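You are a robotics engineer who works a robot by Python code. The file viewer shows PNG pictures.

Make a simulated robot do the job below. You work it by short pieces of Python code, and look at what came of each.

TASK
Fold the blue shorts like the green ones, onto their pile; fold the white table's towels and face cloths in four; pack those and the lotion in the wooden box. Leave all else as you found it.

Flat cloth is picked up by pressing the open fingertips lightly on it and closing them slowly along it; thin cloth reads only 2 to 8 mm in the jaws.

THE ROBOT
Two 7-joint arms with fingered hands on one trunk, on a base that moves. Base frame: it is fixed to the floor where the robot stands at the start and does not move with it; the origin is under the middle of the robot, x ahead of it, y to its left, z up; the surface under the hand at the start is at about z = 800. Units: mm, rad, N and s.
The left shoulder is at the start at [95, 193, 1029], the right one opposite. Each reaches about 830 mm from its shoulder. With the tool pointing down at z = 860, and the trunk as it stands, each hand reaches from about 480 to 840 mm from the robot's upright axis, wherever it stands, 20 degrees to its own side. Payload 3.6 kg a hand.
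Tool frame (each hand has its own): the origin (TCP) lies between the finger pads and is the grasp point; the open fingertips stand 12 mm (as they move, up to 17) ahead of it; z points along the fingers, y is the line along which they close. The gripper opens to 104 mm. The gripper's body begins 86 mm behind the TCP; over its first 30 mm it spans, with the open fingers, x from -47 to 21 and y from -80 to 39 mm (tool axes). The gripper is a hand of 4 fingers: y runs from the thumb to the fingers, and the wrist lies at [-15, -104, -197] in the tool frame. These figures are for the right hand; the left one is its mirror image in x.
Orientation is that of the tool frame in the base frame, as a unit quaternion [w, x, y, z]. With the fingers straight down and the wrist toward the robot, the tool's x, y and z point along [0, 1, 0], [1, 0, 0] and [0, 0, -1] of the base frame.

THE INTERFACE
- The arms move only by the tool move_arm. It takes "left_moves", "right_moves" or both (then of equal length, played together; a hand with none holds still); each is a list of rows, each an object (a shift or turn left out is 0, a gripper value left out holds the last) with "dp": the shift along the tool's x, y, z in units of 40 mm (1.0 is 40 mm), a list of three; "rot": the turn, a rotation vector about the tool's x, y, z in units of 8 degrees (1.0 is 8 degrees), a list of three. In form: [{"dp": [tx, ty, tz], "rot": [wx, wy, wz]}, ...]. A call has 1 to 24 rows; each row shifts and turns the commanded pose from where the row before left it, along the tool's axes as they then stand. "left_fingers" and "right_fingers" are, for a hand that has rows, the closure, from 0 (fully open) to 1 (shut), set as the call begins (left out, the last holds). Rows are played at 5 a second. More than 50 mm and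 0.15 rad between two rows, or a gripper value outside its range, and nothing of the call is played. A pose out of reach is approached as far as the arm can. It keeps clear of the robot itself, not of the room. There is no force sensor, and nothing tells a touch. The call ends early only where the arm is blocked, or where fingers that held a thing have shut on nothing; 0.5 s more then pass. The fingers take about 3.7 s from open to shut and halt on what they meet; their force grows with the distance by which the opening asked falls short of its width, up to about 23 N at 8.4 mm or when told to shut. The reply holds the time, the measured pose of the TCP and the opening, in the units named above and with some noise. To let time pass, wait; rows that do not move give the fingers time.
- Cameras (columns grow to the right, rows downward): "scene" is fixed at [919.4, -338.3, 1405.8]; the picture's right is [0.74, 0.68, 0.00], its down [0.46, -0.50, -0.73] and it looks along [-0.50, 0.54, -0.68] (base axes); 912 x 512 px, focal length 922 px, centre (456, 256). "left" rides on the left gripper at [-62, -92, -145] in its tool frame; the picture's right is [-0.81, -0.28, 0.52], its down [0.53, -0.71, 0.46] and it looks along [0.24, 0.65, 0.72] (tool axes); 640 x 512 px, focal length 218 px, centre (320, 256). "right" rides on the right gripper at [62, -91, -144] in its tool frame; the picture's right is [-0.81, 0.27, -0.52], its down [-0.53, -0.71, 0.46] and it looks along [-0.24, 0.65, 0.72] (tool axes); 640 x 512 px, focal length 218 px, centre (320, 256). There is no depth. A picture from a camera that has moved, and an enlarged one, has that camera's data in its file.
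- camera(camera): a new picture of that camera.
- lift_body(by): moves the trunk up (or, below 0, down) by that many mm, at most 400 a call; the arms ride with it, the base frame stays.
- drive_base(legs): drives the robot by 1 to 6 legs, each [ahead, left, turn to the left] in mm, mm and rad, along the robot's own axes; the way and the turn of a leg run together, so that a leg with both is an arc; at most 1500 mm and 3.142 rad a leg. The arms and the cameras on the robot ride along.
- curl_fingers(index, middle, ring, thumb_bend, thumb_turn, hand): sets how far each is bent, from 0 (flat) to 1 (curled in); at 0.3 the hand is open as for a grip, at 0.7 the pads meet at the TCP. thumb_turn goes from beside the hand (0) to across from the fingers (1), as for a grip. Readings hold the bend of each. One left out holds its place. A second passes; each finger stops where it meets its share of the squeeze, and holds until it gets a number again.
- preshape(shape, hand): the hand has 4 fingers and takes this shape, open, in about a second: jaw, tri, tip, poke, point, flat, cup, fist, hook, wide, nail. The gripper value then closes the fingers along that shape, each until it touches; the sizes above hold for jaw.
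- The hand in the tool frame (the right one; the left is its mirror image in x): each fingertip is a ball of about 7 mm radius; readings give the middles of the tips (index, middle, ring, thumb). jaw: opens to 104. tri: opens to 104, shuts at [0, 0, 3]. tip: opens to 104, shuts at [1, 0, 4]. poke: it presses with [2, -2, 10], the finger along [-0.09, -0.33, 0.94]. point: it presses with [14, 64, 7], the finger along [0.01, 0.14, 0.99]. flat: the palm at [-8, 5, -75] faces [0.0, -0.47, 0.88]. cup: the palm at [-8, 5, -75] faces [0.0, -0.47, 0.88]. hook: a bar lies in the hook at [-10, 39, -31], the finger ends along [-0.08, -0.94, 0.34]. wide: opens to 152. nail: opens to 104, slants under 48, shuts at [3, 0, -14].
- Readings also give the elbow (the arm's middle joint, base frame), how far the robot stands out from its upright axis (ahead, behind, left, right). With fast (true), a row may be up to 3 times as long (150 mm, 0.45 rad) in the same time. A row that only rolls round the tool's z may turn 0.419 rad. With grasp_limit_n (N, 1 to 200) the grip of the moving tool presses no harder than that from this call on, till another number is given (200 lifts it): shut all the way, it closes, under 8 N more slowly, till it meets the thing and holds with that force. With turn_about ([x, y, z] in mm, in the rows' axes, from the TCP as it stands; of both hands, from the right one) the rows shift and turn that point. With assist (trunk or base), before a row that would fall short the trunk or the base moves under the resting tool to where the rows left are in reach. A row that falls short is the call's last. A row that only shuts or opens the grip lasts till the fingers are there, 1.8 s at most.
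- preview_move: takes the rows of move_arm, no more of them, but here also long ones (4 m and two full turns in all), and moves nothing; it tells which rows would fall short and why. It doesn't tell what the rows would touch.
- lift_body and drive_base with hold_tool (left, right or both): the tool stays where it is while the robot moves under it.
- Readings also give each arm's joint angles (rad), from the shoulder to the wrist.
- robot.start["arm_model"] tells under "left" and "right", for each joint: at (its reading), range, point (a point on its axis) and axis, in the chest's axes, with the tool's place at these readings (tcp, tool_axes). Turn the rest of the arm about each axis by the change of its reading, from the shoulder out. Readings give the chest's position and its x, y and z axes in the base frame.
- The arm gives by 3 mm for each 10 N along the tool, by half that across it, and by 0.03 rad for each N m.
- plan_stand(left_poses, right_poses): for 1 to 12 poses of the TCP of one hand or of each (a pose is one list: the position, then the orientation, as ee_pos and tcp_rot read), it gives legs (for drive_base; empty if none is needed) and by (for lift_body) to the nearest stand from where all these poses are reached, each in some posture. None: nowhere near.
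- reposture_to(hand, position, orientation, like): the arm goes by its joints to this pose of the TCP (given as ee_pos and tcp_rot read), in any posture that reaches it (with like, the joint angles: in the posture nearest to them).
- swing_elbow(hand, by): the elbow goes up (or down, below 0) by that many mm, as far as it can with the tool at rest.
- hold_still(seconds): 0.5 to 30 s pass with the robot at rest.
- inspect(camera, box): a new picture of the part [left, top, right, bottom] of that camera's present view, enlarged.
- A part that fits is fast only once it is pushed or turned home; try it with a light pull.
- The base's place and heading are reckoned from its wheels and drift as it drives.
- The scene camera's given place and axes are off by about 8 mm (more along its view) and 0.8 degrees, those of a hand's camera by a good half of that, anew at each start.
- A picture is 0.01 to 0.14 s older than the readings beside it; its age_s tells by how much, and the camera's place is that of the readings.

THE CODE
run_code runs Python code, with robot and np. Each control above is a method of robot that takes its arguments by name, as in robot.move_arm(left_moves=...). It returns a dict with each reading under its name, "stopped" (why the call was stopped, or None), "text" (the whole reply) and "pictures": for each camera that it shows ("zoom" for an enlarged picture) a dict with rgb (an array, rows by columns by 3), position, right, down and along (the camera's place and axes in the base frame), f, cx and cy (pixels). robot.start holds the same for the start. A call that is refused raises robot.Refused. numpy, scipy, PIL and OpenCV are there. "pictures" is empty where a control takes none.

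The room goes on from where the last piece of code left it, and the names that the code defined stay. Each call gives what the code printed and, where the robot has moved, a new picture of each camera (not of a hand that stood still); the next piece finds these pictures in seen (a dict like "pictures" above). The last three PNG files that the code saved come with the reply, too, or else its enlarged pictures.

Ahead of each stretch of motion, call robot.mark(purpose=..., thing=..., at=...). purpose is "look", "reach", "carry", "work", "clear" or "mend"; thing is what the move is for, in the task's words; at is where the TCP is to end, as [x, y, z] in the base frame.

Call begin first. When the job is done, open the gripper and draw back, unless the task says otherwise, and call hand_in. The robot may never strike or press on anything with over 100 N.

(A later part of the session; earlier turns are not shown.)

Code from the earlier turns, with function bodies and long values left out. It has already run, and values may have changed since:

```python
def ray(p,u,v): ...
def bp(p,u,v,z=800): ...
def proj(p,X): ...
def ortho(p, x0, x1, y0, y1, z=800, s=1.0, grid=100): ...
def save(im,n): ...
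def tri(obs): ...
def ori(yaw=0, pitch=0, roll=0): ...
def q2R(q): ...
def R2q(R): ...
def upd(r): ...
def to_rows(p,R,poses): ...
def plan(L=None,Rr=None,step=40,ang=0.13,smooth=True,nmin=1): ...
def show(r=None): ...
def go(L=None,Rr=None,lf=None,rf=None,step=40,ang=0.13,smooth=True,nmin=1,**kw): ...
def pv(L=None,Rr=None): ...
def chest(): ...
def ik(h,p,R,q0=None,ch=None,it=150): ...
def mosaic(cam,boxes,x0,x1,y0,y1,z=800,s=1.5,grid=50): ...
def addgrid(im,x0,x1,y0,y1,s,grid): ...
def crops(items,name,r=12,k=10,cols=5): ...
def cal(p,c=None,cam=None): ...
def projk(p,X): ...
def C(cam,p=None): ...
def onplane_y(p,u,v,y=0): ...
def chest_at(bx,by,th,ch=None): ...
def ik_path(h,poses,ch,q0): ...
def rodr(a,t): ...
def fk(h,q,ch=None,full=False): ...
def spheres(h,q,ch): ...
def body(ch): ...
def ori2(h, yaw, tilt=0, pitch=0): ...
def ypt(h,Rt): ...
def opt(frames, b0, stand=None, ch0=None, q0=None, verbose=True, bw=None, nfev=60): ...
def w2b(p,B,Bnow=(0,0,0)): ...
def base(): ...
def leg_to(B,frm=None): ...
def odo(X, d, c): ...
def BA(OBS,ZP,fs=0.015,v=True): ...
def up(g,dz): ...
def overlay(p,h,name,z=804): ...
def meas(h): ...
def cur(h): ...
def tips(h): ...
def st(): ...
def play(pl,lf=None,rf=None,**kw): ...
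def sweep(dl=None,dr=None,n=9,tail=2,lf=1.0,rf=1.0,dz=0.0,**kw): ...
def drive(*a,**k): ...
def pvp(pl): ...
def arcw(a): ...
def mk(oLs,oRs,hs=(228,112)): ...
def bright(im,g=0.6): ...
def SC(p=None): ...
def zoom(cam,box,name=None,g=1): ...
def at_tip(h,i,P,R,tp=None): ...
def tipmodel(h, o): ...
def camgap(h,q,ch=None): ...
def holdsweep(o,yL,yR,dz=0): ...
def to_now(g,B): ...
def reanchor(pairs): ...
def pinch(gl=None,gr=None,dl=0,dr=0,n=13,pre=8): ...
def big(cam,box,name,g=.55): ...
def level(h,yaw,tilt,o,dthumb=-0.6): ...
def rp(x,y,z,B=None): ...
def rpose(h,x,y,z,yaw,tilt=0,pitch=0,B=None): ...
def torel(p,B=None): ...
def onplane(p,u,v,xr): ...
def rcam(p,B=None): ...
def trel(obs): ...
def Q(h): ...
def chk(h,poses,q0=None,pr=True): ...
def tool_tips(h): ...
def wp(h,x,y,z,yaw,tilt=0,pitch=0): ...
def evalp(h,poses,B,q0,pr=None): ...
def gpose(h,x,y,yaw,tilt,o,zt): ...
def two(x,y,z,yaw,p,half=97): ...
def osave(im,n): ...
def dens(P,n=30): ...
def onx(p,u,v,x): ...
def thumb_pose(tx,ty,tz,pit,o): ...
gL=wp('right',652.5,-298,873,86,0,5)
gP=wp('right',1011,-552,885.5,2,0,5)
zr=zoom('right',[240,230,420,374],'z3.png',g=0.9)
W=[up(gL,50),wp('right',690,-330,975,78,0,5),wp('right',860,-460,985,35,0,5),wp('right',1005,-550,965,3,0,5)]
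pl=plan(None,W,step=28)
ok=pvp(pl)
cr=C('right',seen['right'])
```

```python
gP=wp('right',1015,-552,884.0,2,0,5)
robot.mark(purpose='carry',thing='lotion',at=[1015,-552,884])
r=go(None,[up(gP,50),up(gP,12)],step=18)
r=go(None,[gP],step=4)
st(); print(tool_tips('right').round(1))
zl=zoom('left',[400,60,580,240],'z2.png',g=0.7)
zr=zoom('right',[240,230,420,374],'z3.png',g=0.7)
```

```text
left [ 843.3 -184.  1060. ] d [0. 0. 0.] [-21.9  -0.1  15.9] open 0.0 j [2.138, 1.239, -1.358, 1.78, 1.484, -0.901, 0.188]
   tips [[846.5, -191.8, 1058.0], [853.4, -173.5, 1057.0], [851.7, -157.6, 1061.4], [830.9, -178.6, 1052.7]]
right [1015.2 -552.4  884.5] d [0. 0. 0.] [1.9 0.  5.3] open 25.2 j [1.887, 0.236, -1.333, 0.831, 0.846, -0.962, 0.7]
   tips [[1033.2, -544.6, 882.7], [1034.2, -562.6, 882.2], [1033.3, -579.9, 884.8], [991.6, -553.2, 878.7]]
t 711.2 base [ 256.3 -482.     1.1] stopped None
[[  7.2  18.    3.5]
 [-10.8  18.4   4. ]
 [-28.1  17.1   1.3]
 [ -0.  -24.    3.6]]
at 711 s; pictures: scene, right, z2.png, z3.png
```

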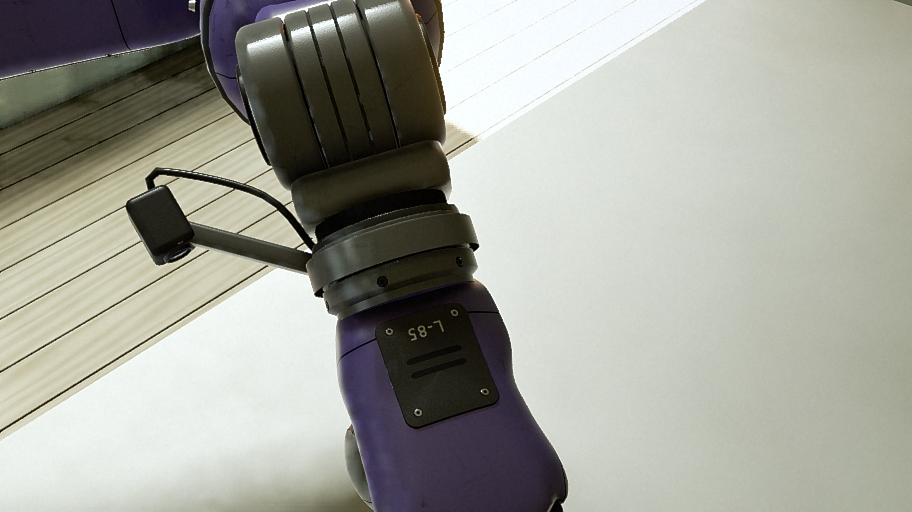

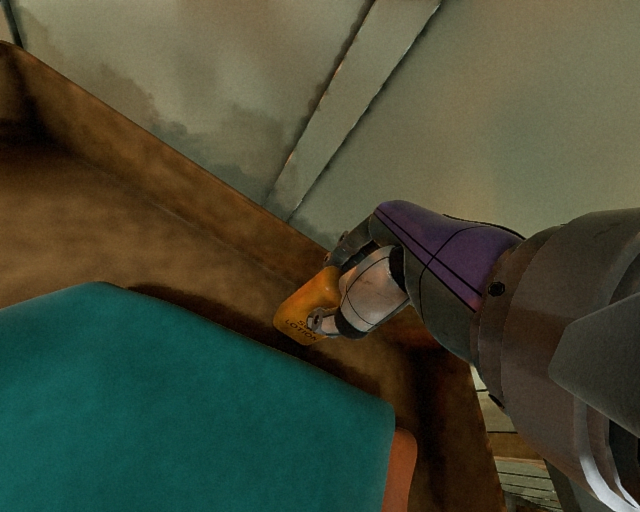

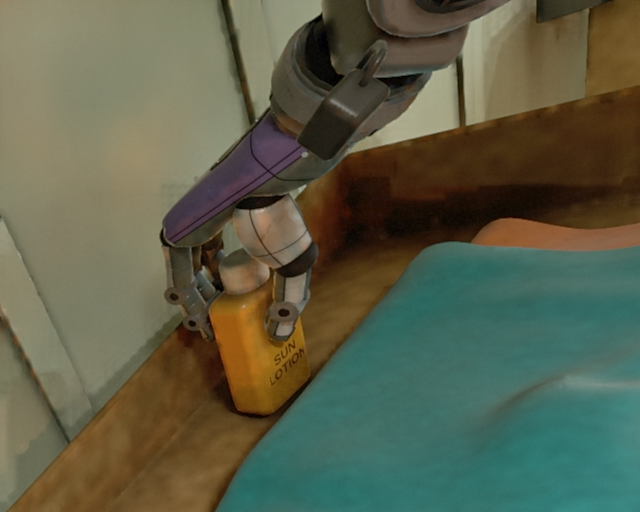

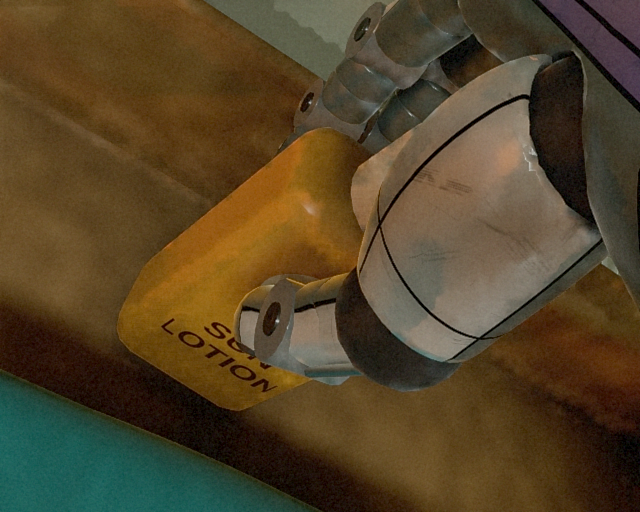

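```python
g=up(gP,-2.5)
r=go(None,[g],step=3)
print(meas('right')[0].round(1),g[0].round(1))
robot.mark(purpose='clear',thing='lotion',at=[1012,-552,965])
r=go(None,[up(g,0.3)],rf=0.58,nmin=5,grasp_limit_n=200)
print(tool_tips('right').round(1))
r=go(None,[up(g,30),wp('right',1010,-552,962,2,0,5)],step=16)
st()
zl=zoom('left',[400,60,580,240],'z2.png',g=0.7)
```

```text
[1014.5 -552.   881.3] [1015.  -552.   881.5]
[[  5.8  27.2   4.2]
 [-11.3  28.7   3.4]
 [-27.8  31.    0.4]
 [  0.2 -30.1   2.5]]
left [ 843.1 -184.1 1060. ] d [0. 0. 0.] [-21.9  -0.1  15.9] open 0.0 j [2.136, 1.239, -1.36, 1.78, 1.482, -0.899, 0.188]
   tips [[846.3, -191.9, 1058.0], [853.2, -173.6, 1057.0], [851.5, -157.7, 1061.4], [830.7, -178.7, 1052.7]]
right [1010.4 -551.5  962.2] d [0. 0. 0.] [1.7 0.2 5. ] open 43.4 j [2.005, 0.262, -1.309, 0.908, 0.909, -1.107, 0.684]
   tips [[1037.7, -544.9, 960.4], [1039.6, -561.9, 961.4], [1042.1, -578.4, 964.6], [980.6, -552.2, 957.1]]
t 715.1 base [ 256.3 -482.     1.1] stopped None
at 715 s; pictures: scene, right, z2.png
```

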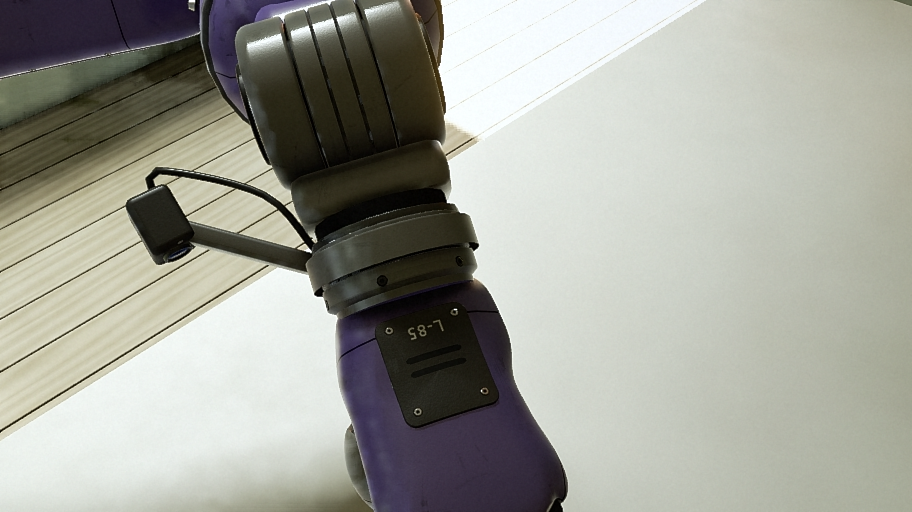

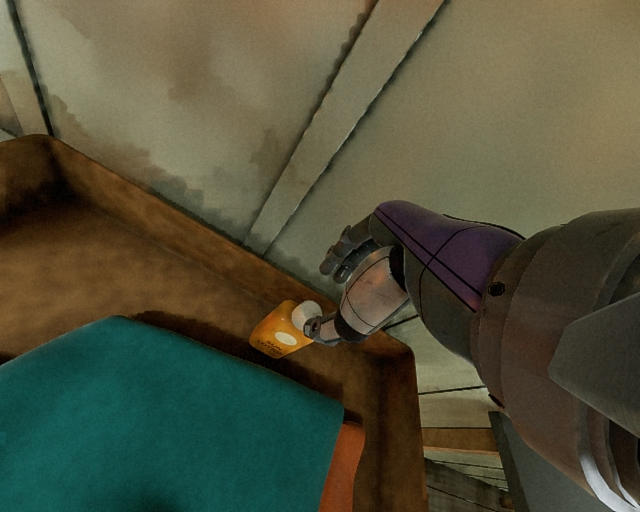

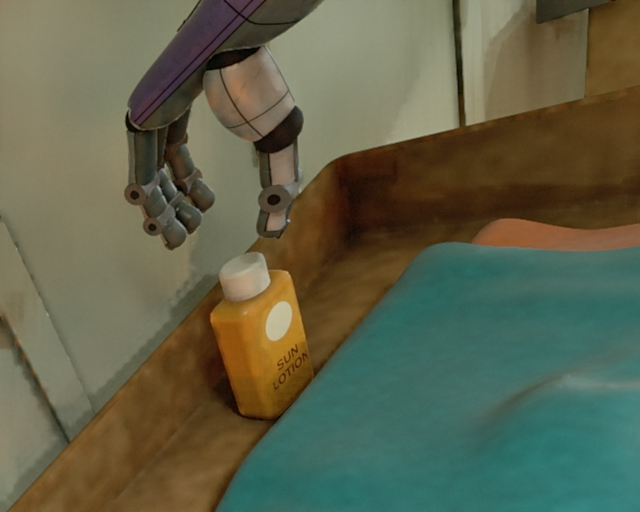

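```python
robot.mark(purpose='carry',thing='yellow face cloth',at=[1005,-349,960])
L=[wp('left',930,-290,1045,-10,0,24),wp('left',1000,-349,1000,1,0,34),wp('left',1003,-349,960,2,0,36)]
R=[wp('right',950,-580,1000,8,0,6),wp('right',880,-625,1015,18,0,8),wp('right',850,-640,1015,25,0,8)]
pl=plan(L,R,step=24); ok=pvp(pl); print(ok)
if ok: r=play(pl)
st(); print(tool_tips('left').round(1))
```

```text
12 rows; every row is in reach
True
left [1002.8 -349.7  960.2] d [0. 0. 0.] [ 1.8  0.1 35.7] open 0.0 j [1.84, 0.557, -1.426, 1.464, 0.145, -0.939, 1.365]
   tips [[1010.3, -357.2, 959.1], [1009.6, -336.4, 958.9], [1000.4, -323.2, 960.0], [993.9, -349.0, 948.2]]
right [ 849.6 -640.  1016.2] d [0. 0. 0.] [24.8  0.   8.1] open 43.4 j [1.957, 0.96, -1.196, 1.845, 1.211, -1.131, 0.485]
   tips [[872.1, -623.2, 1015.8], [880.6, -638.1, 1016.9], [889.2, -652.3, 1020.2], [822.8, -652.2, 1009.5]]
t 717.8 base [ 256.3 -482.     1.1] stopped None
[[ -7.7   5.3   5.1]
 [ 13.1   5.1   5.3]
 [ 26.6  -1.4  -0.7]
 [  1.  -14.2   4.6]]
at 718 s; pictures: scene, right, left
```

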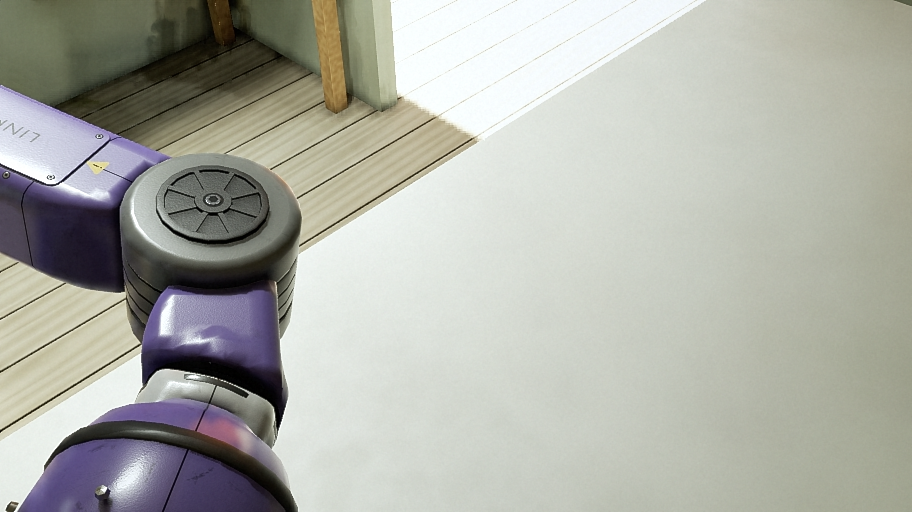

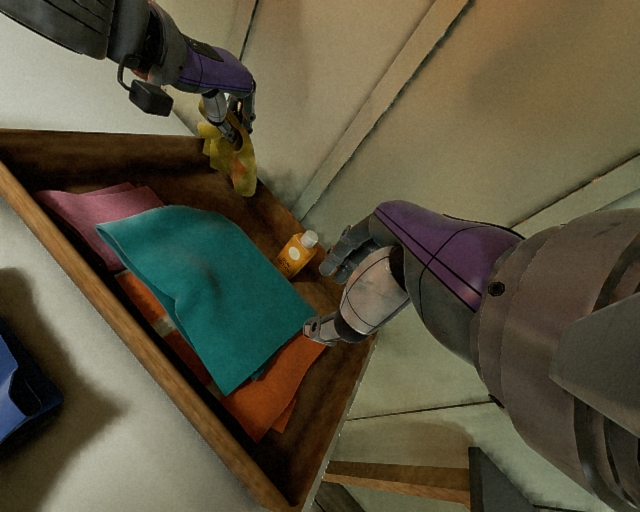

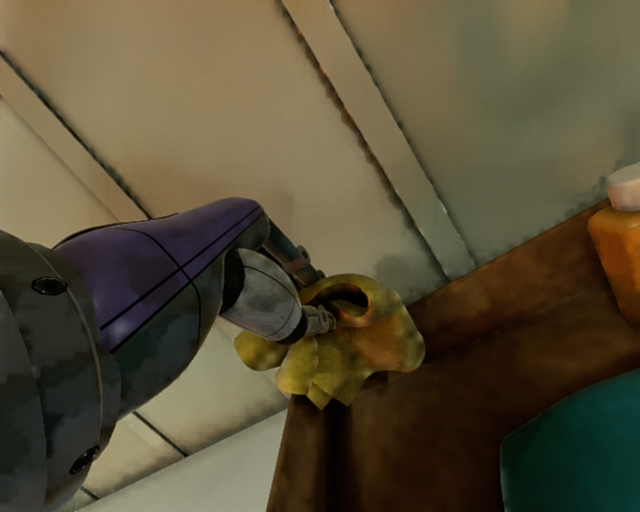

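```python
zr=zoom('right',[170,90,310,202],'z3.png',g=0.6)
zl=zoom('left',[230,260,440,428],'z2.png',g=0.6)
cl=C('left',seen['left']); cr=C('right',seen['right'])
print('crease low',tri([(cl,412,368),(cr,246,196)]))
print('corner',tri([(cl,348,405),(cr,211,167)]),tri([(cl,321,408),(cr,203,152)]))
print('rim',[bp(cl,*uv,881).round(0) for uv in [(290,398),(268,505),(420,300),(590,207)]])
```

```text
crease low (array([1059.41718915, -366.97997385,  814.83292839]), [array([-1.6, -3.8]), array([-1.5,  0.9])])
corner (array([1011.47663468, -301.27055808,  846.0636223 ]), [array([0.3, 1.2]), array([ 0.5, -0.2])]) (array([ 997.7090647 , -286.77105675,  870.36658597]), [array([0.2, 0.9]), array([ 0.4, -0.1])])
rim [array([1014., -252.,  881.]), array([ 933., -257.,  881.]), array([1064., -415.,  881.]), array([1073., -580.,  881.])]
at 718 s; pictures: z3.png, z2.png
```

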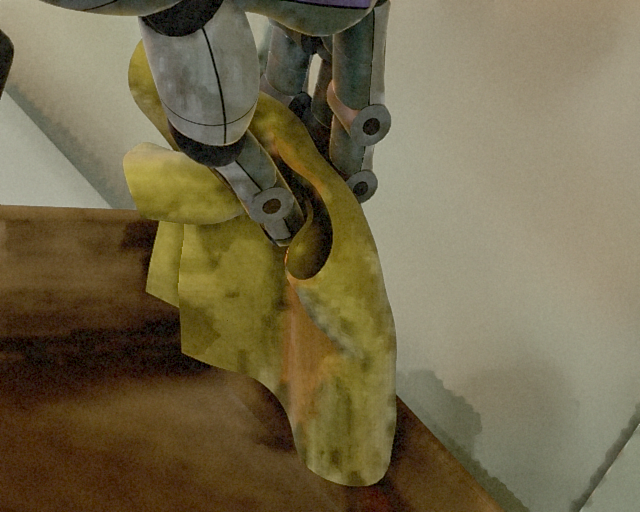

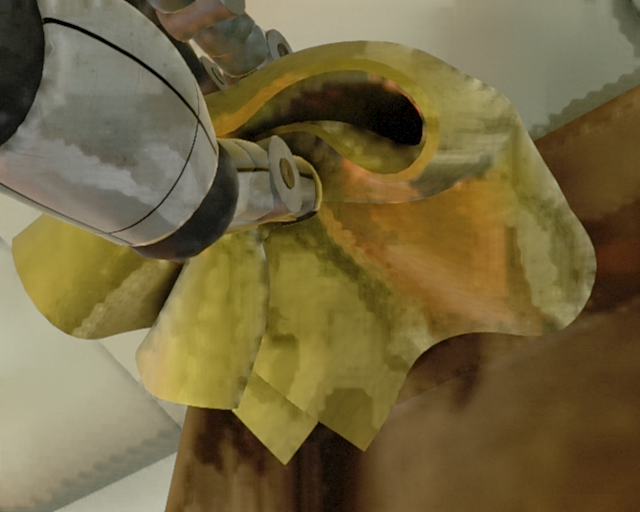

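```python
robot.mark(purpose='carry',thing='yellow face cloth',at=[925,-348,858])
W=[wp('left',1015,-348,938,2,0,37),wp('left',1006,-348,924,2,0,37),wp('left',975,-348,912,2,0,37),wp('left',942,-348,884,2,0,36),wp('left',924,-348,860,2,0,35)]
pl=plan(W,None,step=13); ok=pvp(pl); print(ok)
if ok: r=play(pl)
st(); print(tool_tips('left').round(1))
zr=zoom('right',[120,110,300,254],'z3.png',g=0.6)
```

```text
12 rows; every row is in reach
True
left [ 925.  -347.2  859.7] d [0. 0. 0.] [ 2.  -0.  35.3] open 0.0 j [1.597, 0.663, -1.464, 1.7, -0.148, -1.044, 1.569]
   tips [[932.5, -354.6, 858.6], [931.8, -333.9, 858.3], [922.5, -320.7, 859.4], [916.0, -346.5, 847.7]]
right [ 850.2 -639.9 1016.2] d [0. 0. 0.] [25.1 -0.1  7.9] open 43.4 j [1.953, 0.958, -1.196, 1.838, 1.22, -1.127, 0.471]
   tips [[872.6, -623.0, 1015.8], [881.2, -637.9, 1016.8], [889.9, -652.0, 1020.0], [823.4, -652.2, 1009.6]]
t 721.4 base [ 256.3 -482.     1.1] stopped None
[[ -7.7   5.3   5.1]
 [ 13.1   5.1   5.3]
 [ 26.6  -1.4  -0.7]
 [  1.  -14.2   4.6]]
at 721 s; pictures: scene, left, z3.png
```

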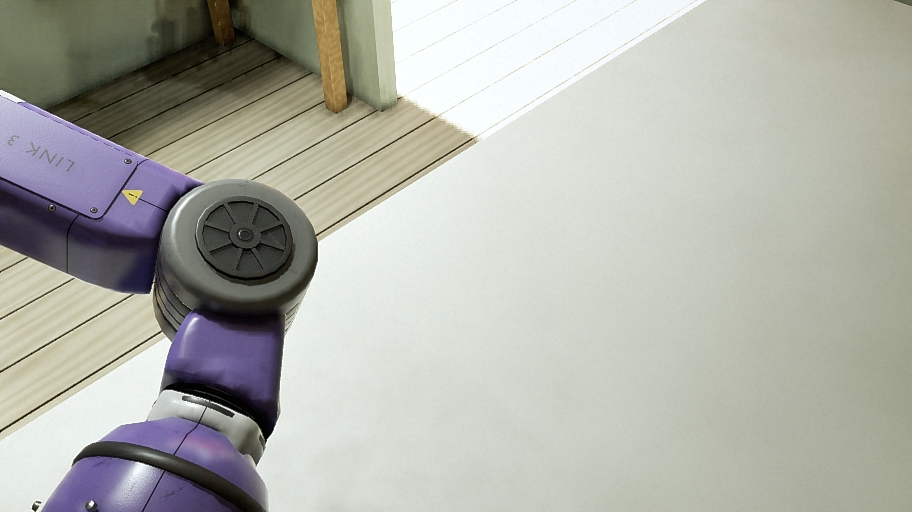

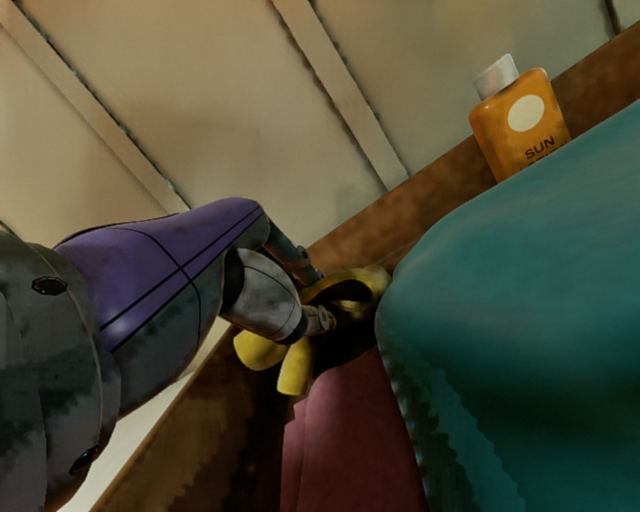

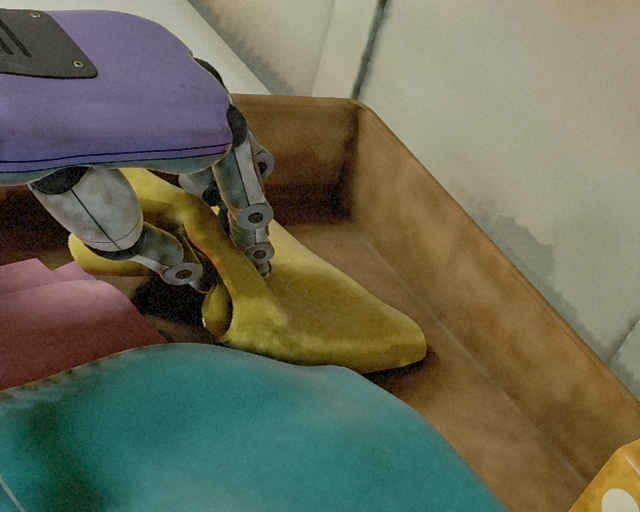

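```python
print([bp(zr,*uv,825).round(0) for uv in [(275,222),(350,280),(422,335)]])
robot.mark(purpose='carry',thing='yellow face cloth',at=[919,-348,849])
r=go([wp('left',919,-348,849,2,0,34)],None,step=8)
robot.mark(purpose='clear',thing='yellow face cloth',at=[880,-348,900])
r=go([wp('left',919,-348,853,2,0,34),wp('left',916,-348,860,2,0,34)],None,lf=0.7,step=2.2)
W=[wp('left',896,-348,872,2,0,34),wp('left',878,-348,895,2,0,31),wp('left',860,-345,960,2,0,20)]
pl=plan(W,None,step=14); ok=pvp(pl); print(ok)
if ok: r=play(pl)
st()
zr=zoom('right',[100,110,300,270],'z3.png',g=0.6)
```

```text
[array([ 988., -290.,  825.]), array([1004., -340.,  825.]), array([1019., -388.,  825.])]
9 rows; every row is in reach
True
left [ 860.4 -345.   960.6] d [0. 0. 0.] [ 2.  -0.1 20. ] open 32.5 j [1.836, 0.777, -1.347, 2.007, 0.476, -1.339, 1.281]
   tips [[883.7, -350.2, 964.5], [883.3, -333.3, 964.2], [880.9, -316.5, 969.0], [838.6, -345.8, 949.7]]
right [ 850.2 -639.9 1015.5] d [0. 0. 0.] [25.1 -0.1  7.9] open 43.4 j [1.953, 0.958, -1.196, 1.836, 1.218, -1.127, 0.471]
   tips [[872.6, -623.0, 1015.1], [881.2, -637.9, 1016.1], [889.9, -652.0, 1019.3], [823.4, -652.2, 1008.9]]
t 726.0 base [ 256.3 -482.     1.1] stopped None
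at 726 s; pictures: scene, left, z3.png
```

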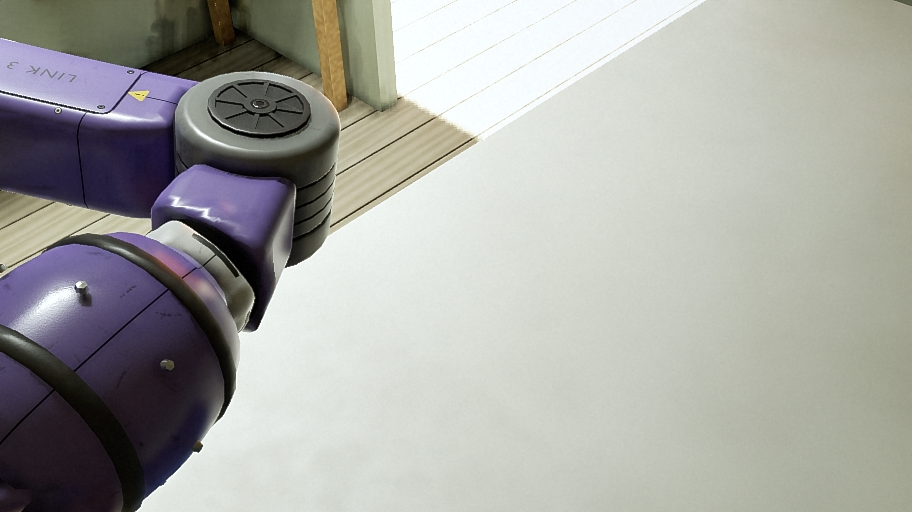

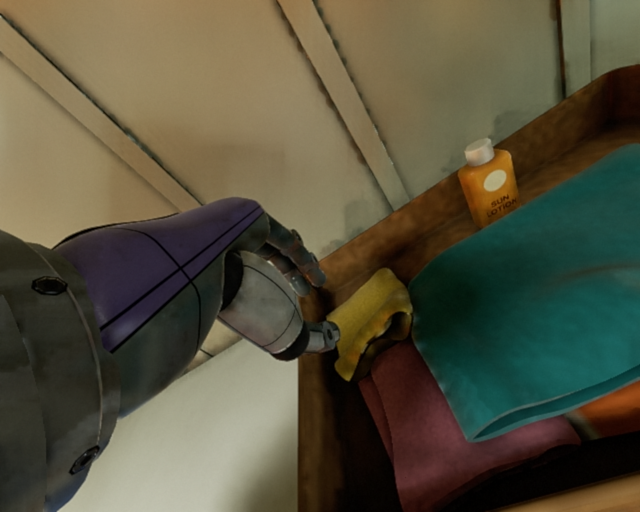

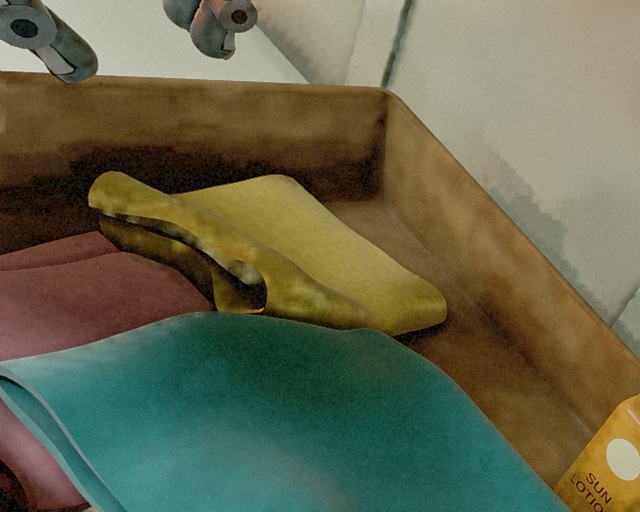

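```python
zl=zoom('left',[305,255,465,400],'z2.png',g=0.55)
zr=zoom('right',[120,150,250,230],'z3.png',g=0.55)
cl=C('left',seen['left'])
osave(bright(np.array(ortho(cl,840,1080,-460,-240,z=830,s=3,grid=50)),0.55),'o.png')
```

```text
at 726 s; pictures: z2.png, z3.png, o.png
```

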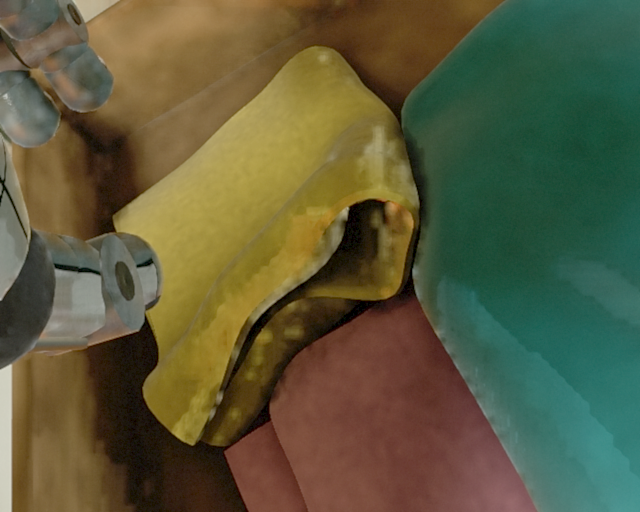

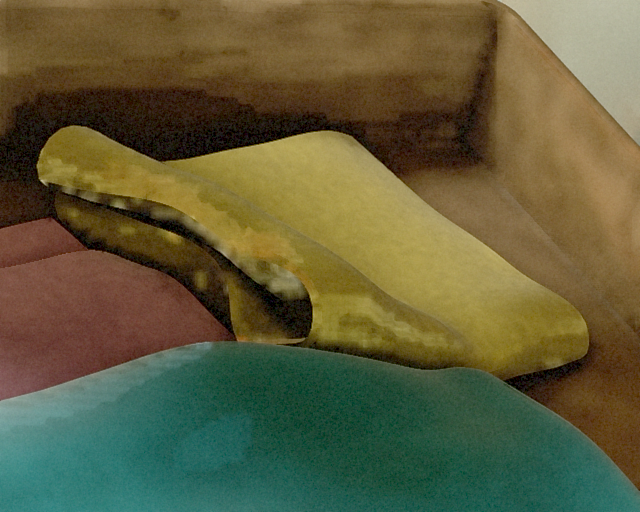

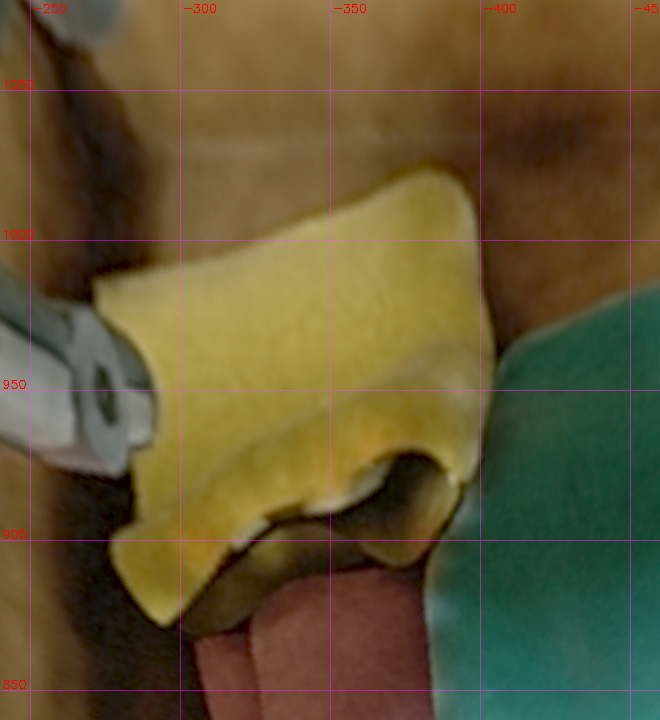

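```python
gN=gpose('left',965,-340,4,0,32,826.5)
g2=(gN[0]+np.array([26,2,0]),gN[1])
pl=plan([wp('left',935,-342,915,3,0,8),up(gN,40)],None,step=24)
print(pvp(plan([wp('left',935,-342,915,3,0,8),up(gN,40),gN,g2],None,step=24)))
robot.mark(purpose='mend',thing='yellow face cloth',at=g2[0].round(0).tolist())
r=play(pl)
r=go([up(gN,12),gN],None,step=10)
print(meas('left')[0].round(1),gN[0].round(1))
r=go([g2],None,step=6)
print(meas('left')[0].round(1),g2[0].round(1))
robot.mark(purpose='clear',thing='yellow face cloth',at=[900,-330,1000])
r=go([up(g2,35),wp('left',975,-338,925,2,0,4),wp('left',905,-335,985,-3,0,6)],None,step=22)
st()
zl=zoom('left',[290,260,470,404],'z2.png',g=0.55)
zr=zoom('right',[120,150,260,240],'z3.png',g=0.55)
```

```text
9 rows; every row is in reach
True
[ 965.  -338.8  832.3] [ 965.  -340.   830.4]
[ 990.6 -337.4  832.1] [ 991.  -338.   830.4]
left [ 904.5 -334.   984.8] d [0. 0. 0.] [-3.1  0.   6.2] open 30.8 j [1.984, 0.675, -1.312, 1.625, 0.916, -1.265, 0.895]
   tips [[926.6, -342.3, 983.3], [927.1, -324.3, 983.0], [928.9, -307.5, 987.9], [882.0, -332.6, 980.1]]
right [ 850.2 -639.9 1015.5] d [0. 0. 0.] [25.1 -0.1  7.9] open 43.4 j [1.953, 0.958, -1.196, 1.836, 1.218, -1.127, 0.471]
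   tips [[872.6, -623.0, 1015.1], [881.2, -637.9, 1016.1], [889.9, -652.0, 1019.3], [823.4, -652.2, 1008.9]]
t 732.5 base [ 256.3 -482.     1.1] stopped None
at 732 s; pictures: scene, left, z2.png, z3.png
```

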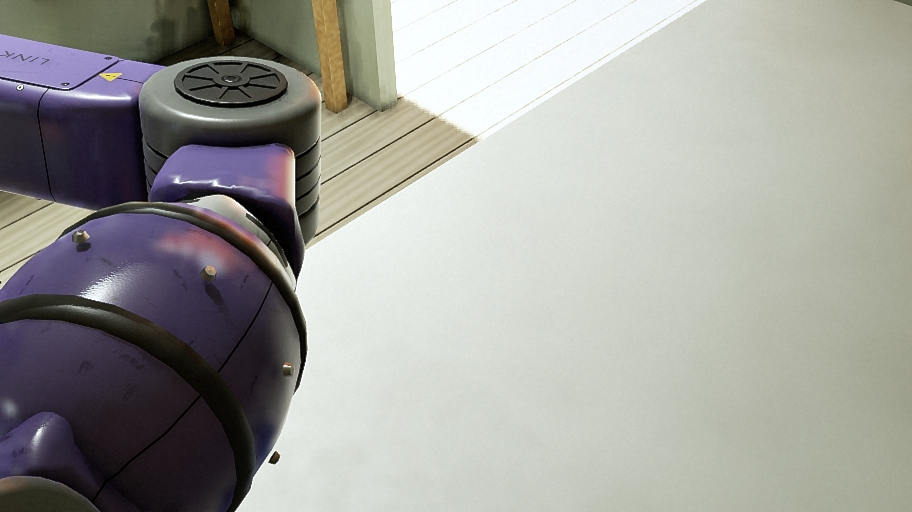

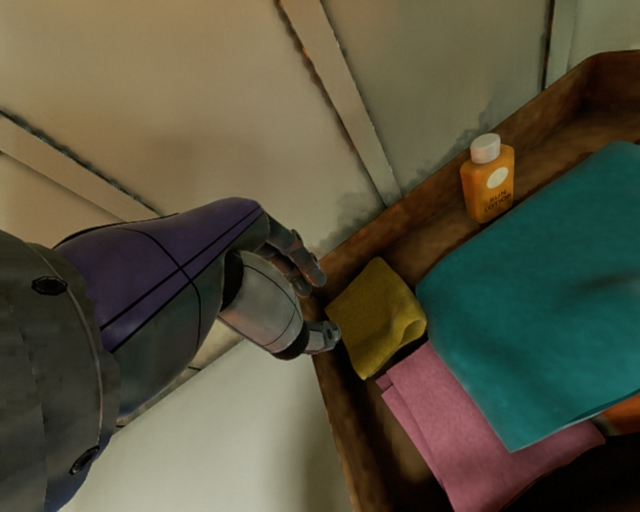

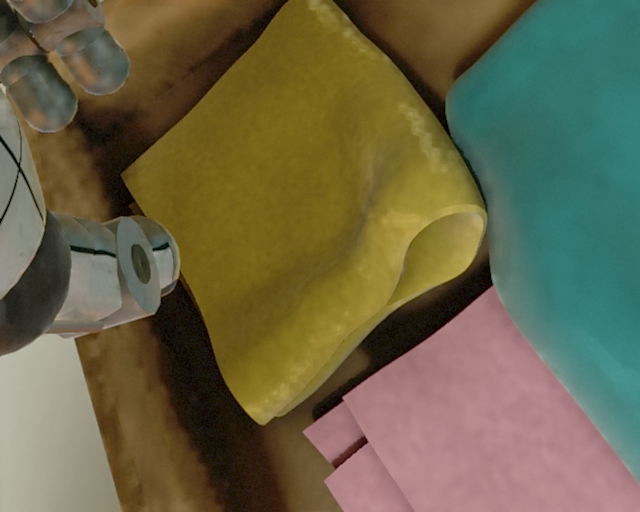

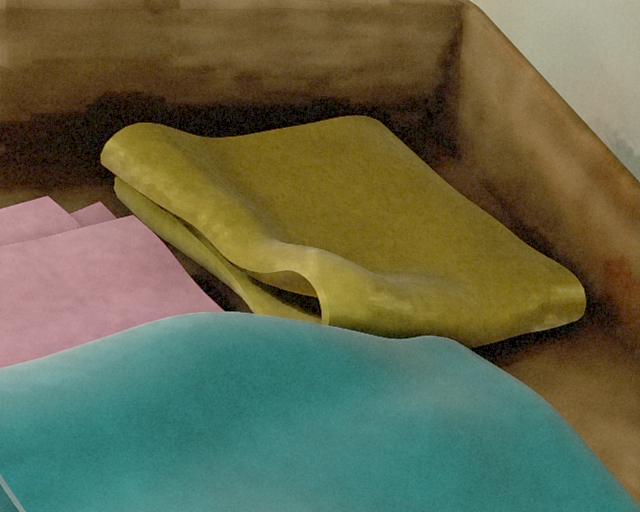

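```python
pr_=robot.camera(camera='right')['pictures']['right']; cr=C('right',pr_)
osave(bright(pr_['rgb'],0.7),'r.png')
zr=zoom('right',[150,270,350,450],'z3.png',g=0.6)
osave(bright(np.array(ortho(cr,720,1100,-800,-240,z=845,s=1.6,grid=50)),0.6),'o.png')
```

```text
at 732 s; pictures: r.png, z3.png, o.png
```

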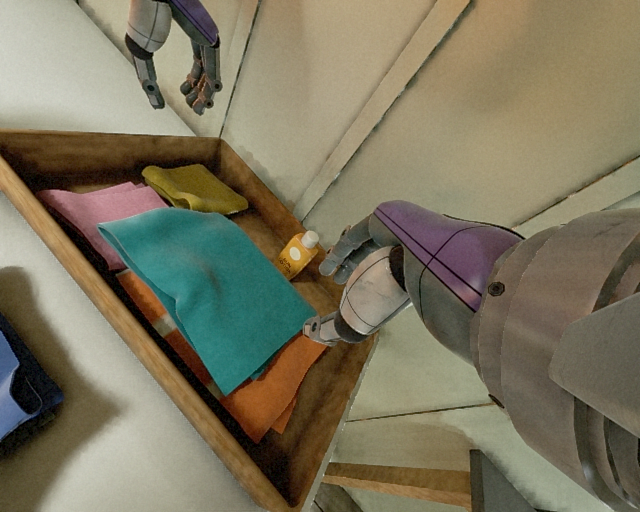

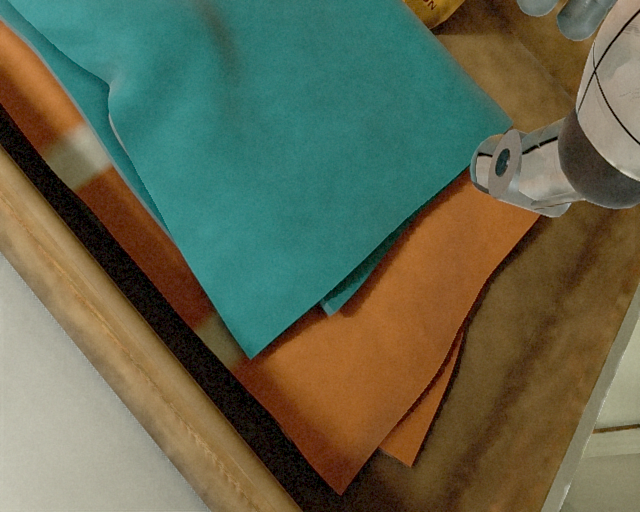

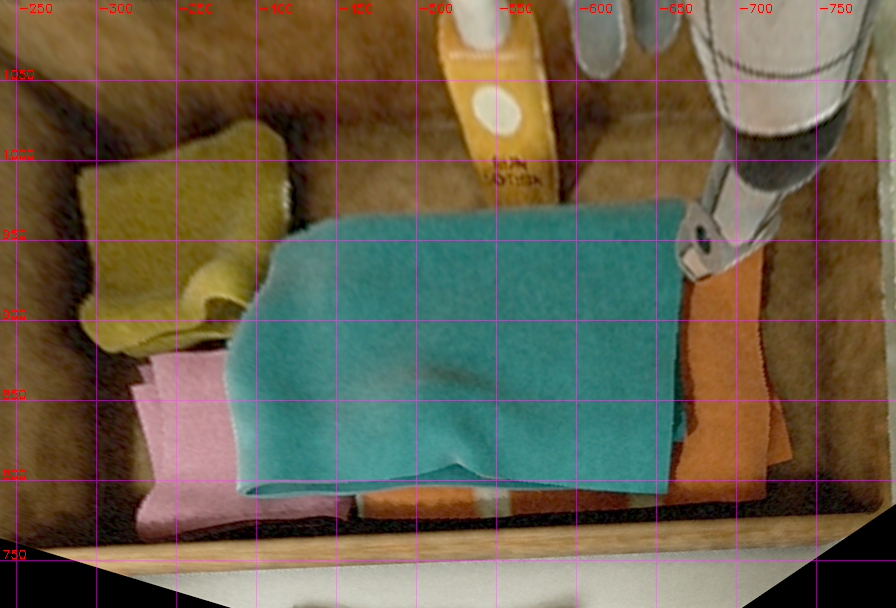

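```python
robot.mark(purpose='clear',thing='wooden box',at=[760,-280,1060])
pl=plan([wp('left',760,-280,1060,-15,0,10)],[wp('right',760,-690,1060,15,0,10)],step=22,nmin=10)
ok=pvp(pl); print(ok)
if ok: r=play(pl,0.0,0.0)
r=robot.hold_still(seconds=1.5); upd(r)
st()
```

```text
10 rows; every row is in reach
True
left [ 760.1 -280.3 1060.6] d [0. 0. 0.] [-14.9  -0.3  10. ] open 98.0 j [2.046, 1.154, -1.148, 2.201, 1.206, -1.288, 0.791]
   tips [[815.2, -301.7, 1067.4], [820.1, -285.1, 1067.0], [824.7, -268.5, 1070.4], [704.2, -264.6, 1049.0]]
right [ 760.5 -689.8 1059.9] d [0. 0. 0.] [14.9  0.   9.7] open 103.9 j [1.99, 1.244, -1.086, 2.21, 1.234, -1.281, 0.738]
   tips [[814.9, -669.3, 1066.8], [820.7, -685.1, 1065.9], [825.4, -702.0, 1070.4], [703.2, -705.3, 1049.1]]
t 736.4 base [ 256.3 -482.     1.1] stopped None
at 736 s; pictures: scene, right, left
```

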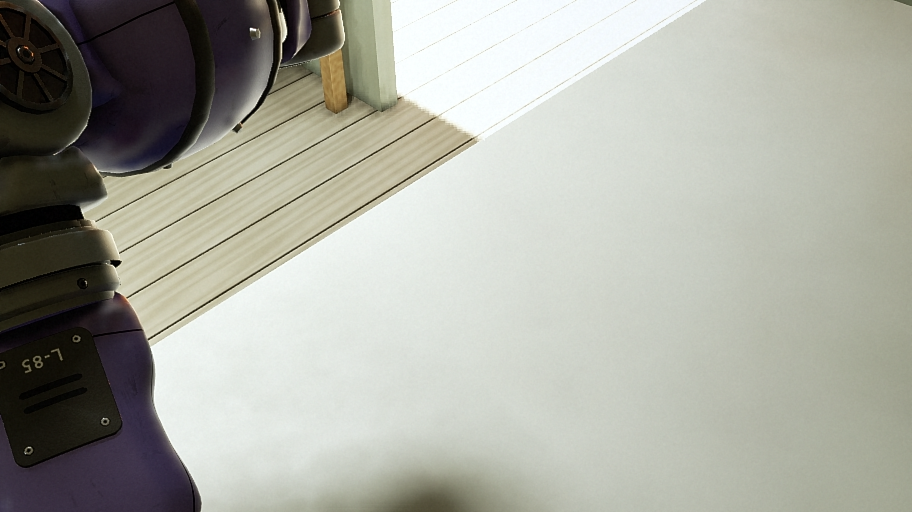

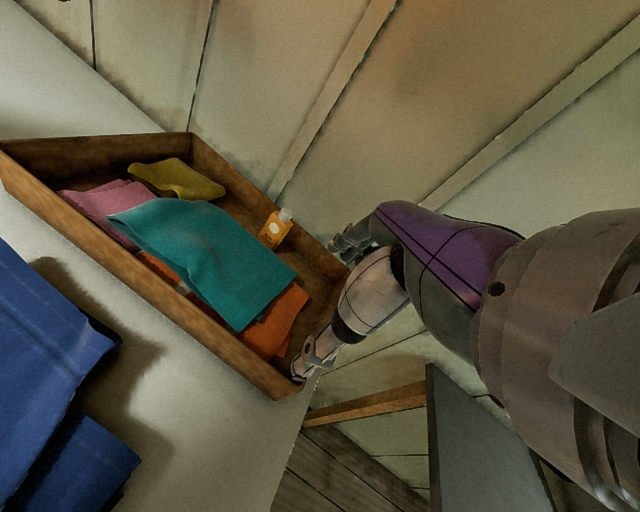

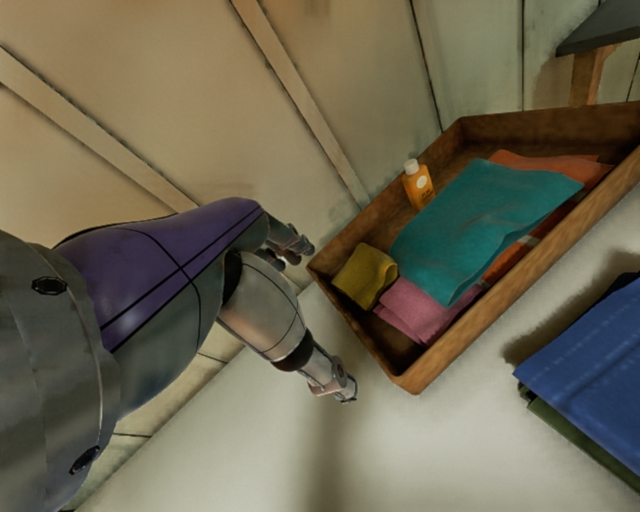

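```python
cr=C('right',seen['right']); cl=C('left',seen['left'])
osave(bright(np.array(ortho(cr,380,780,-800,-320,z=835,s=1.8,grid=50)),0.55),'o.png')
osave(bright(np.array(ortho(cl,380,780,-800,-320,z=835,s=1.8,grid=50)),0.55),'o2.png')
zr=zoom('right',[0,220,240,512],'z3.png',g=0.55)
```

```text
at 736 s; pictures: o.png, o2.png, z3.png
```

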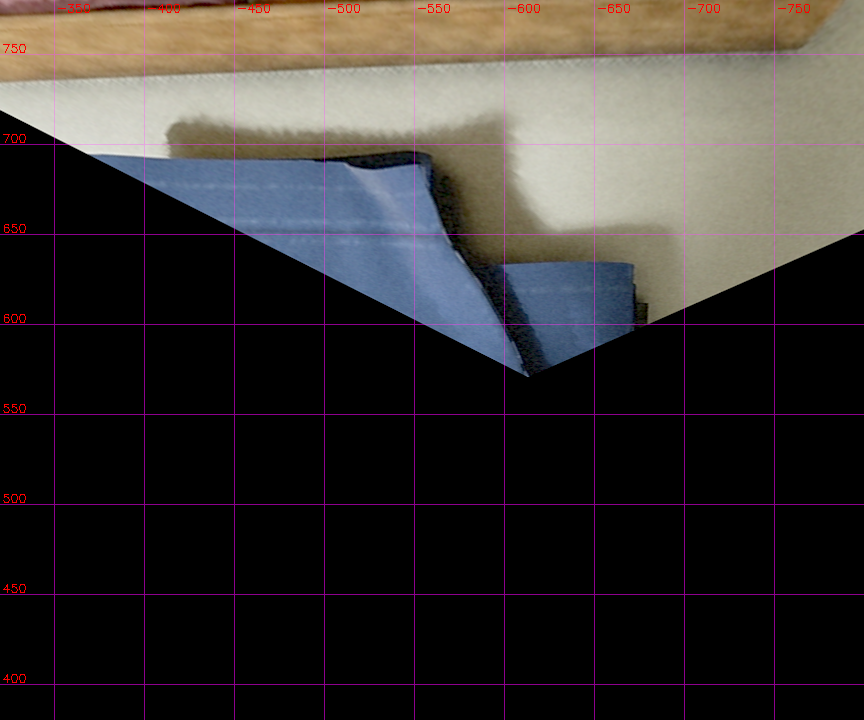

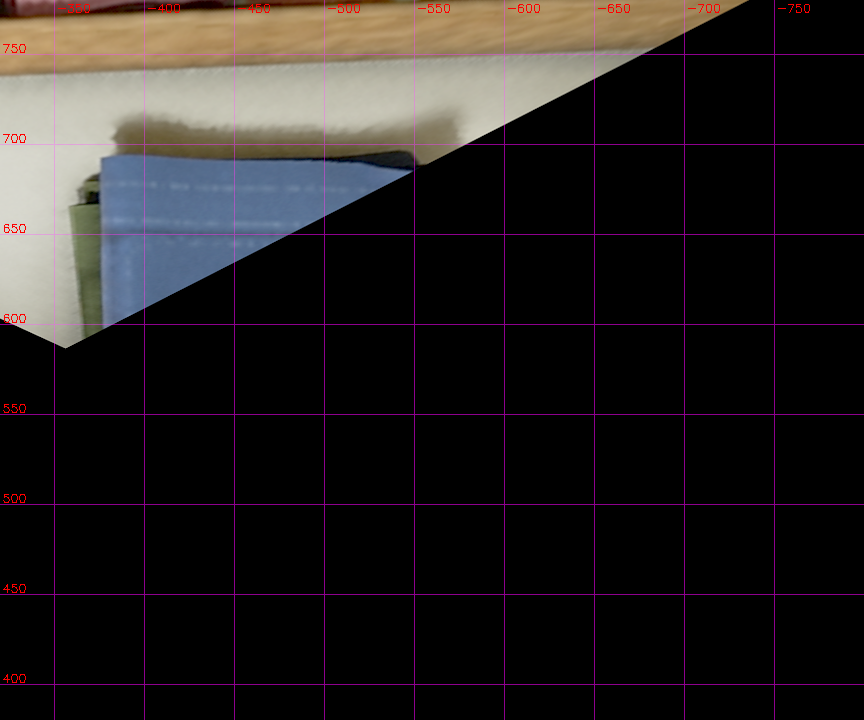

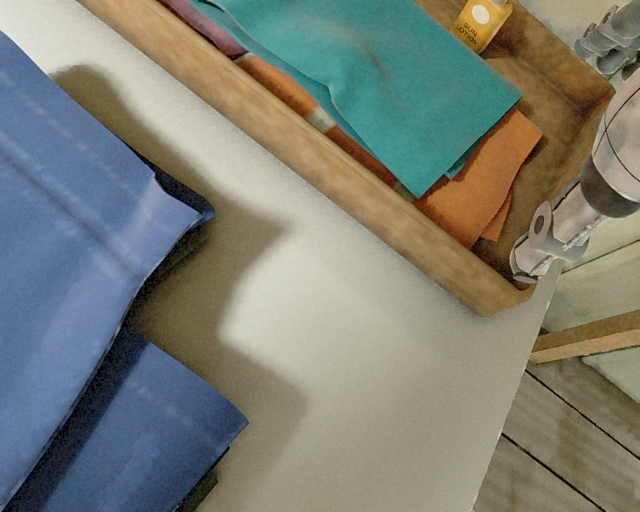

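Request:
hand_in()

```text
Handed in.
```

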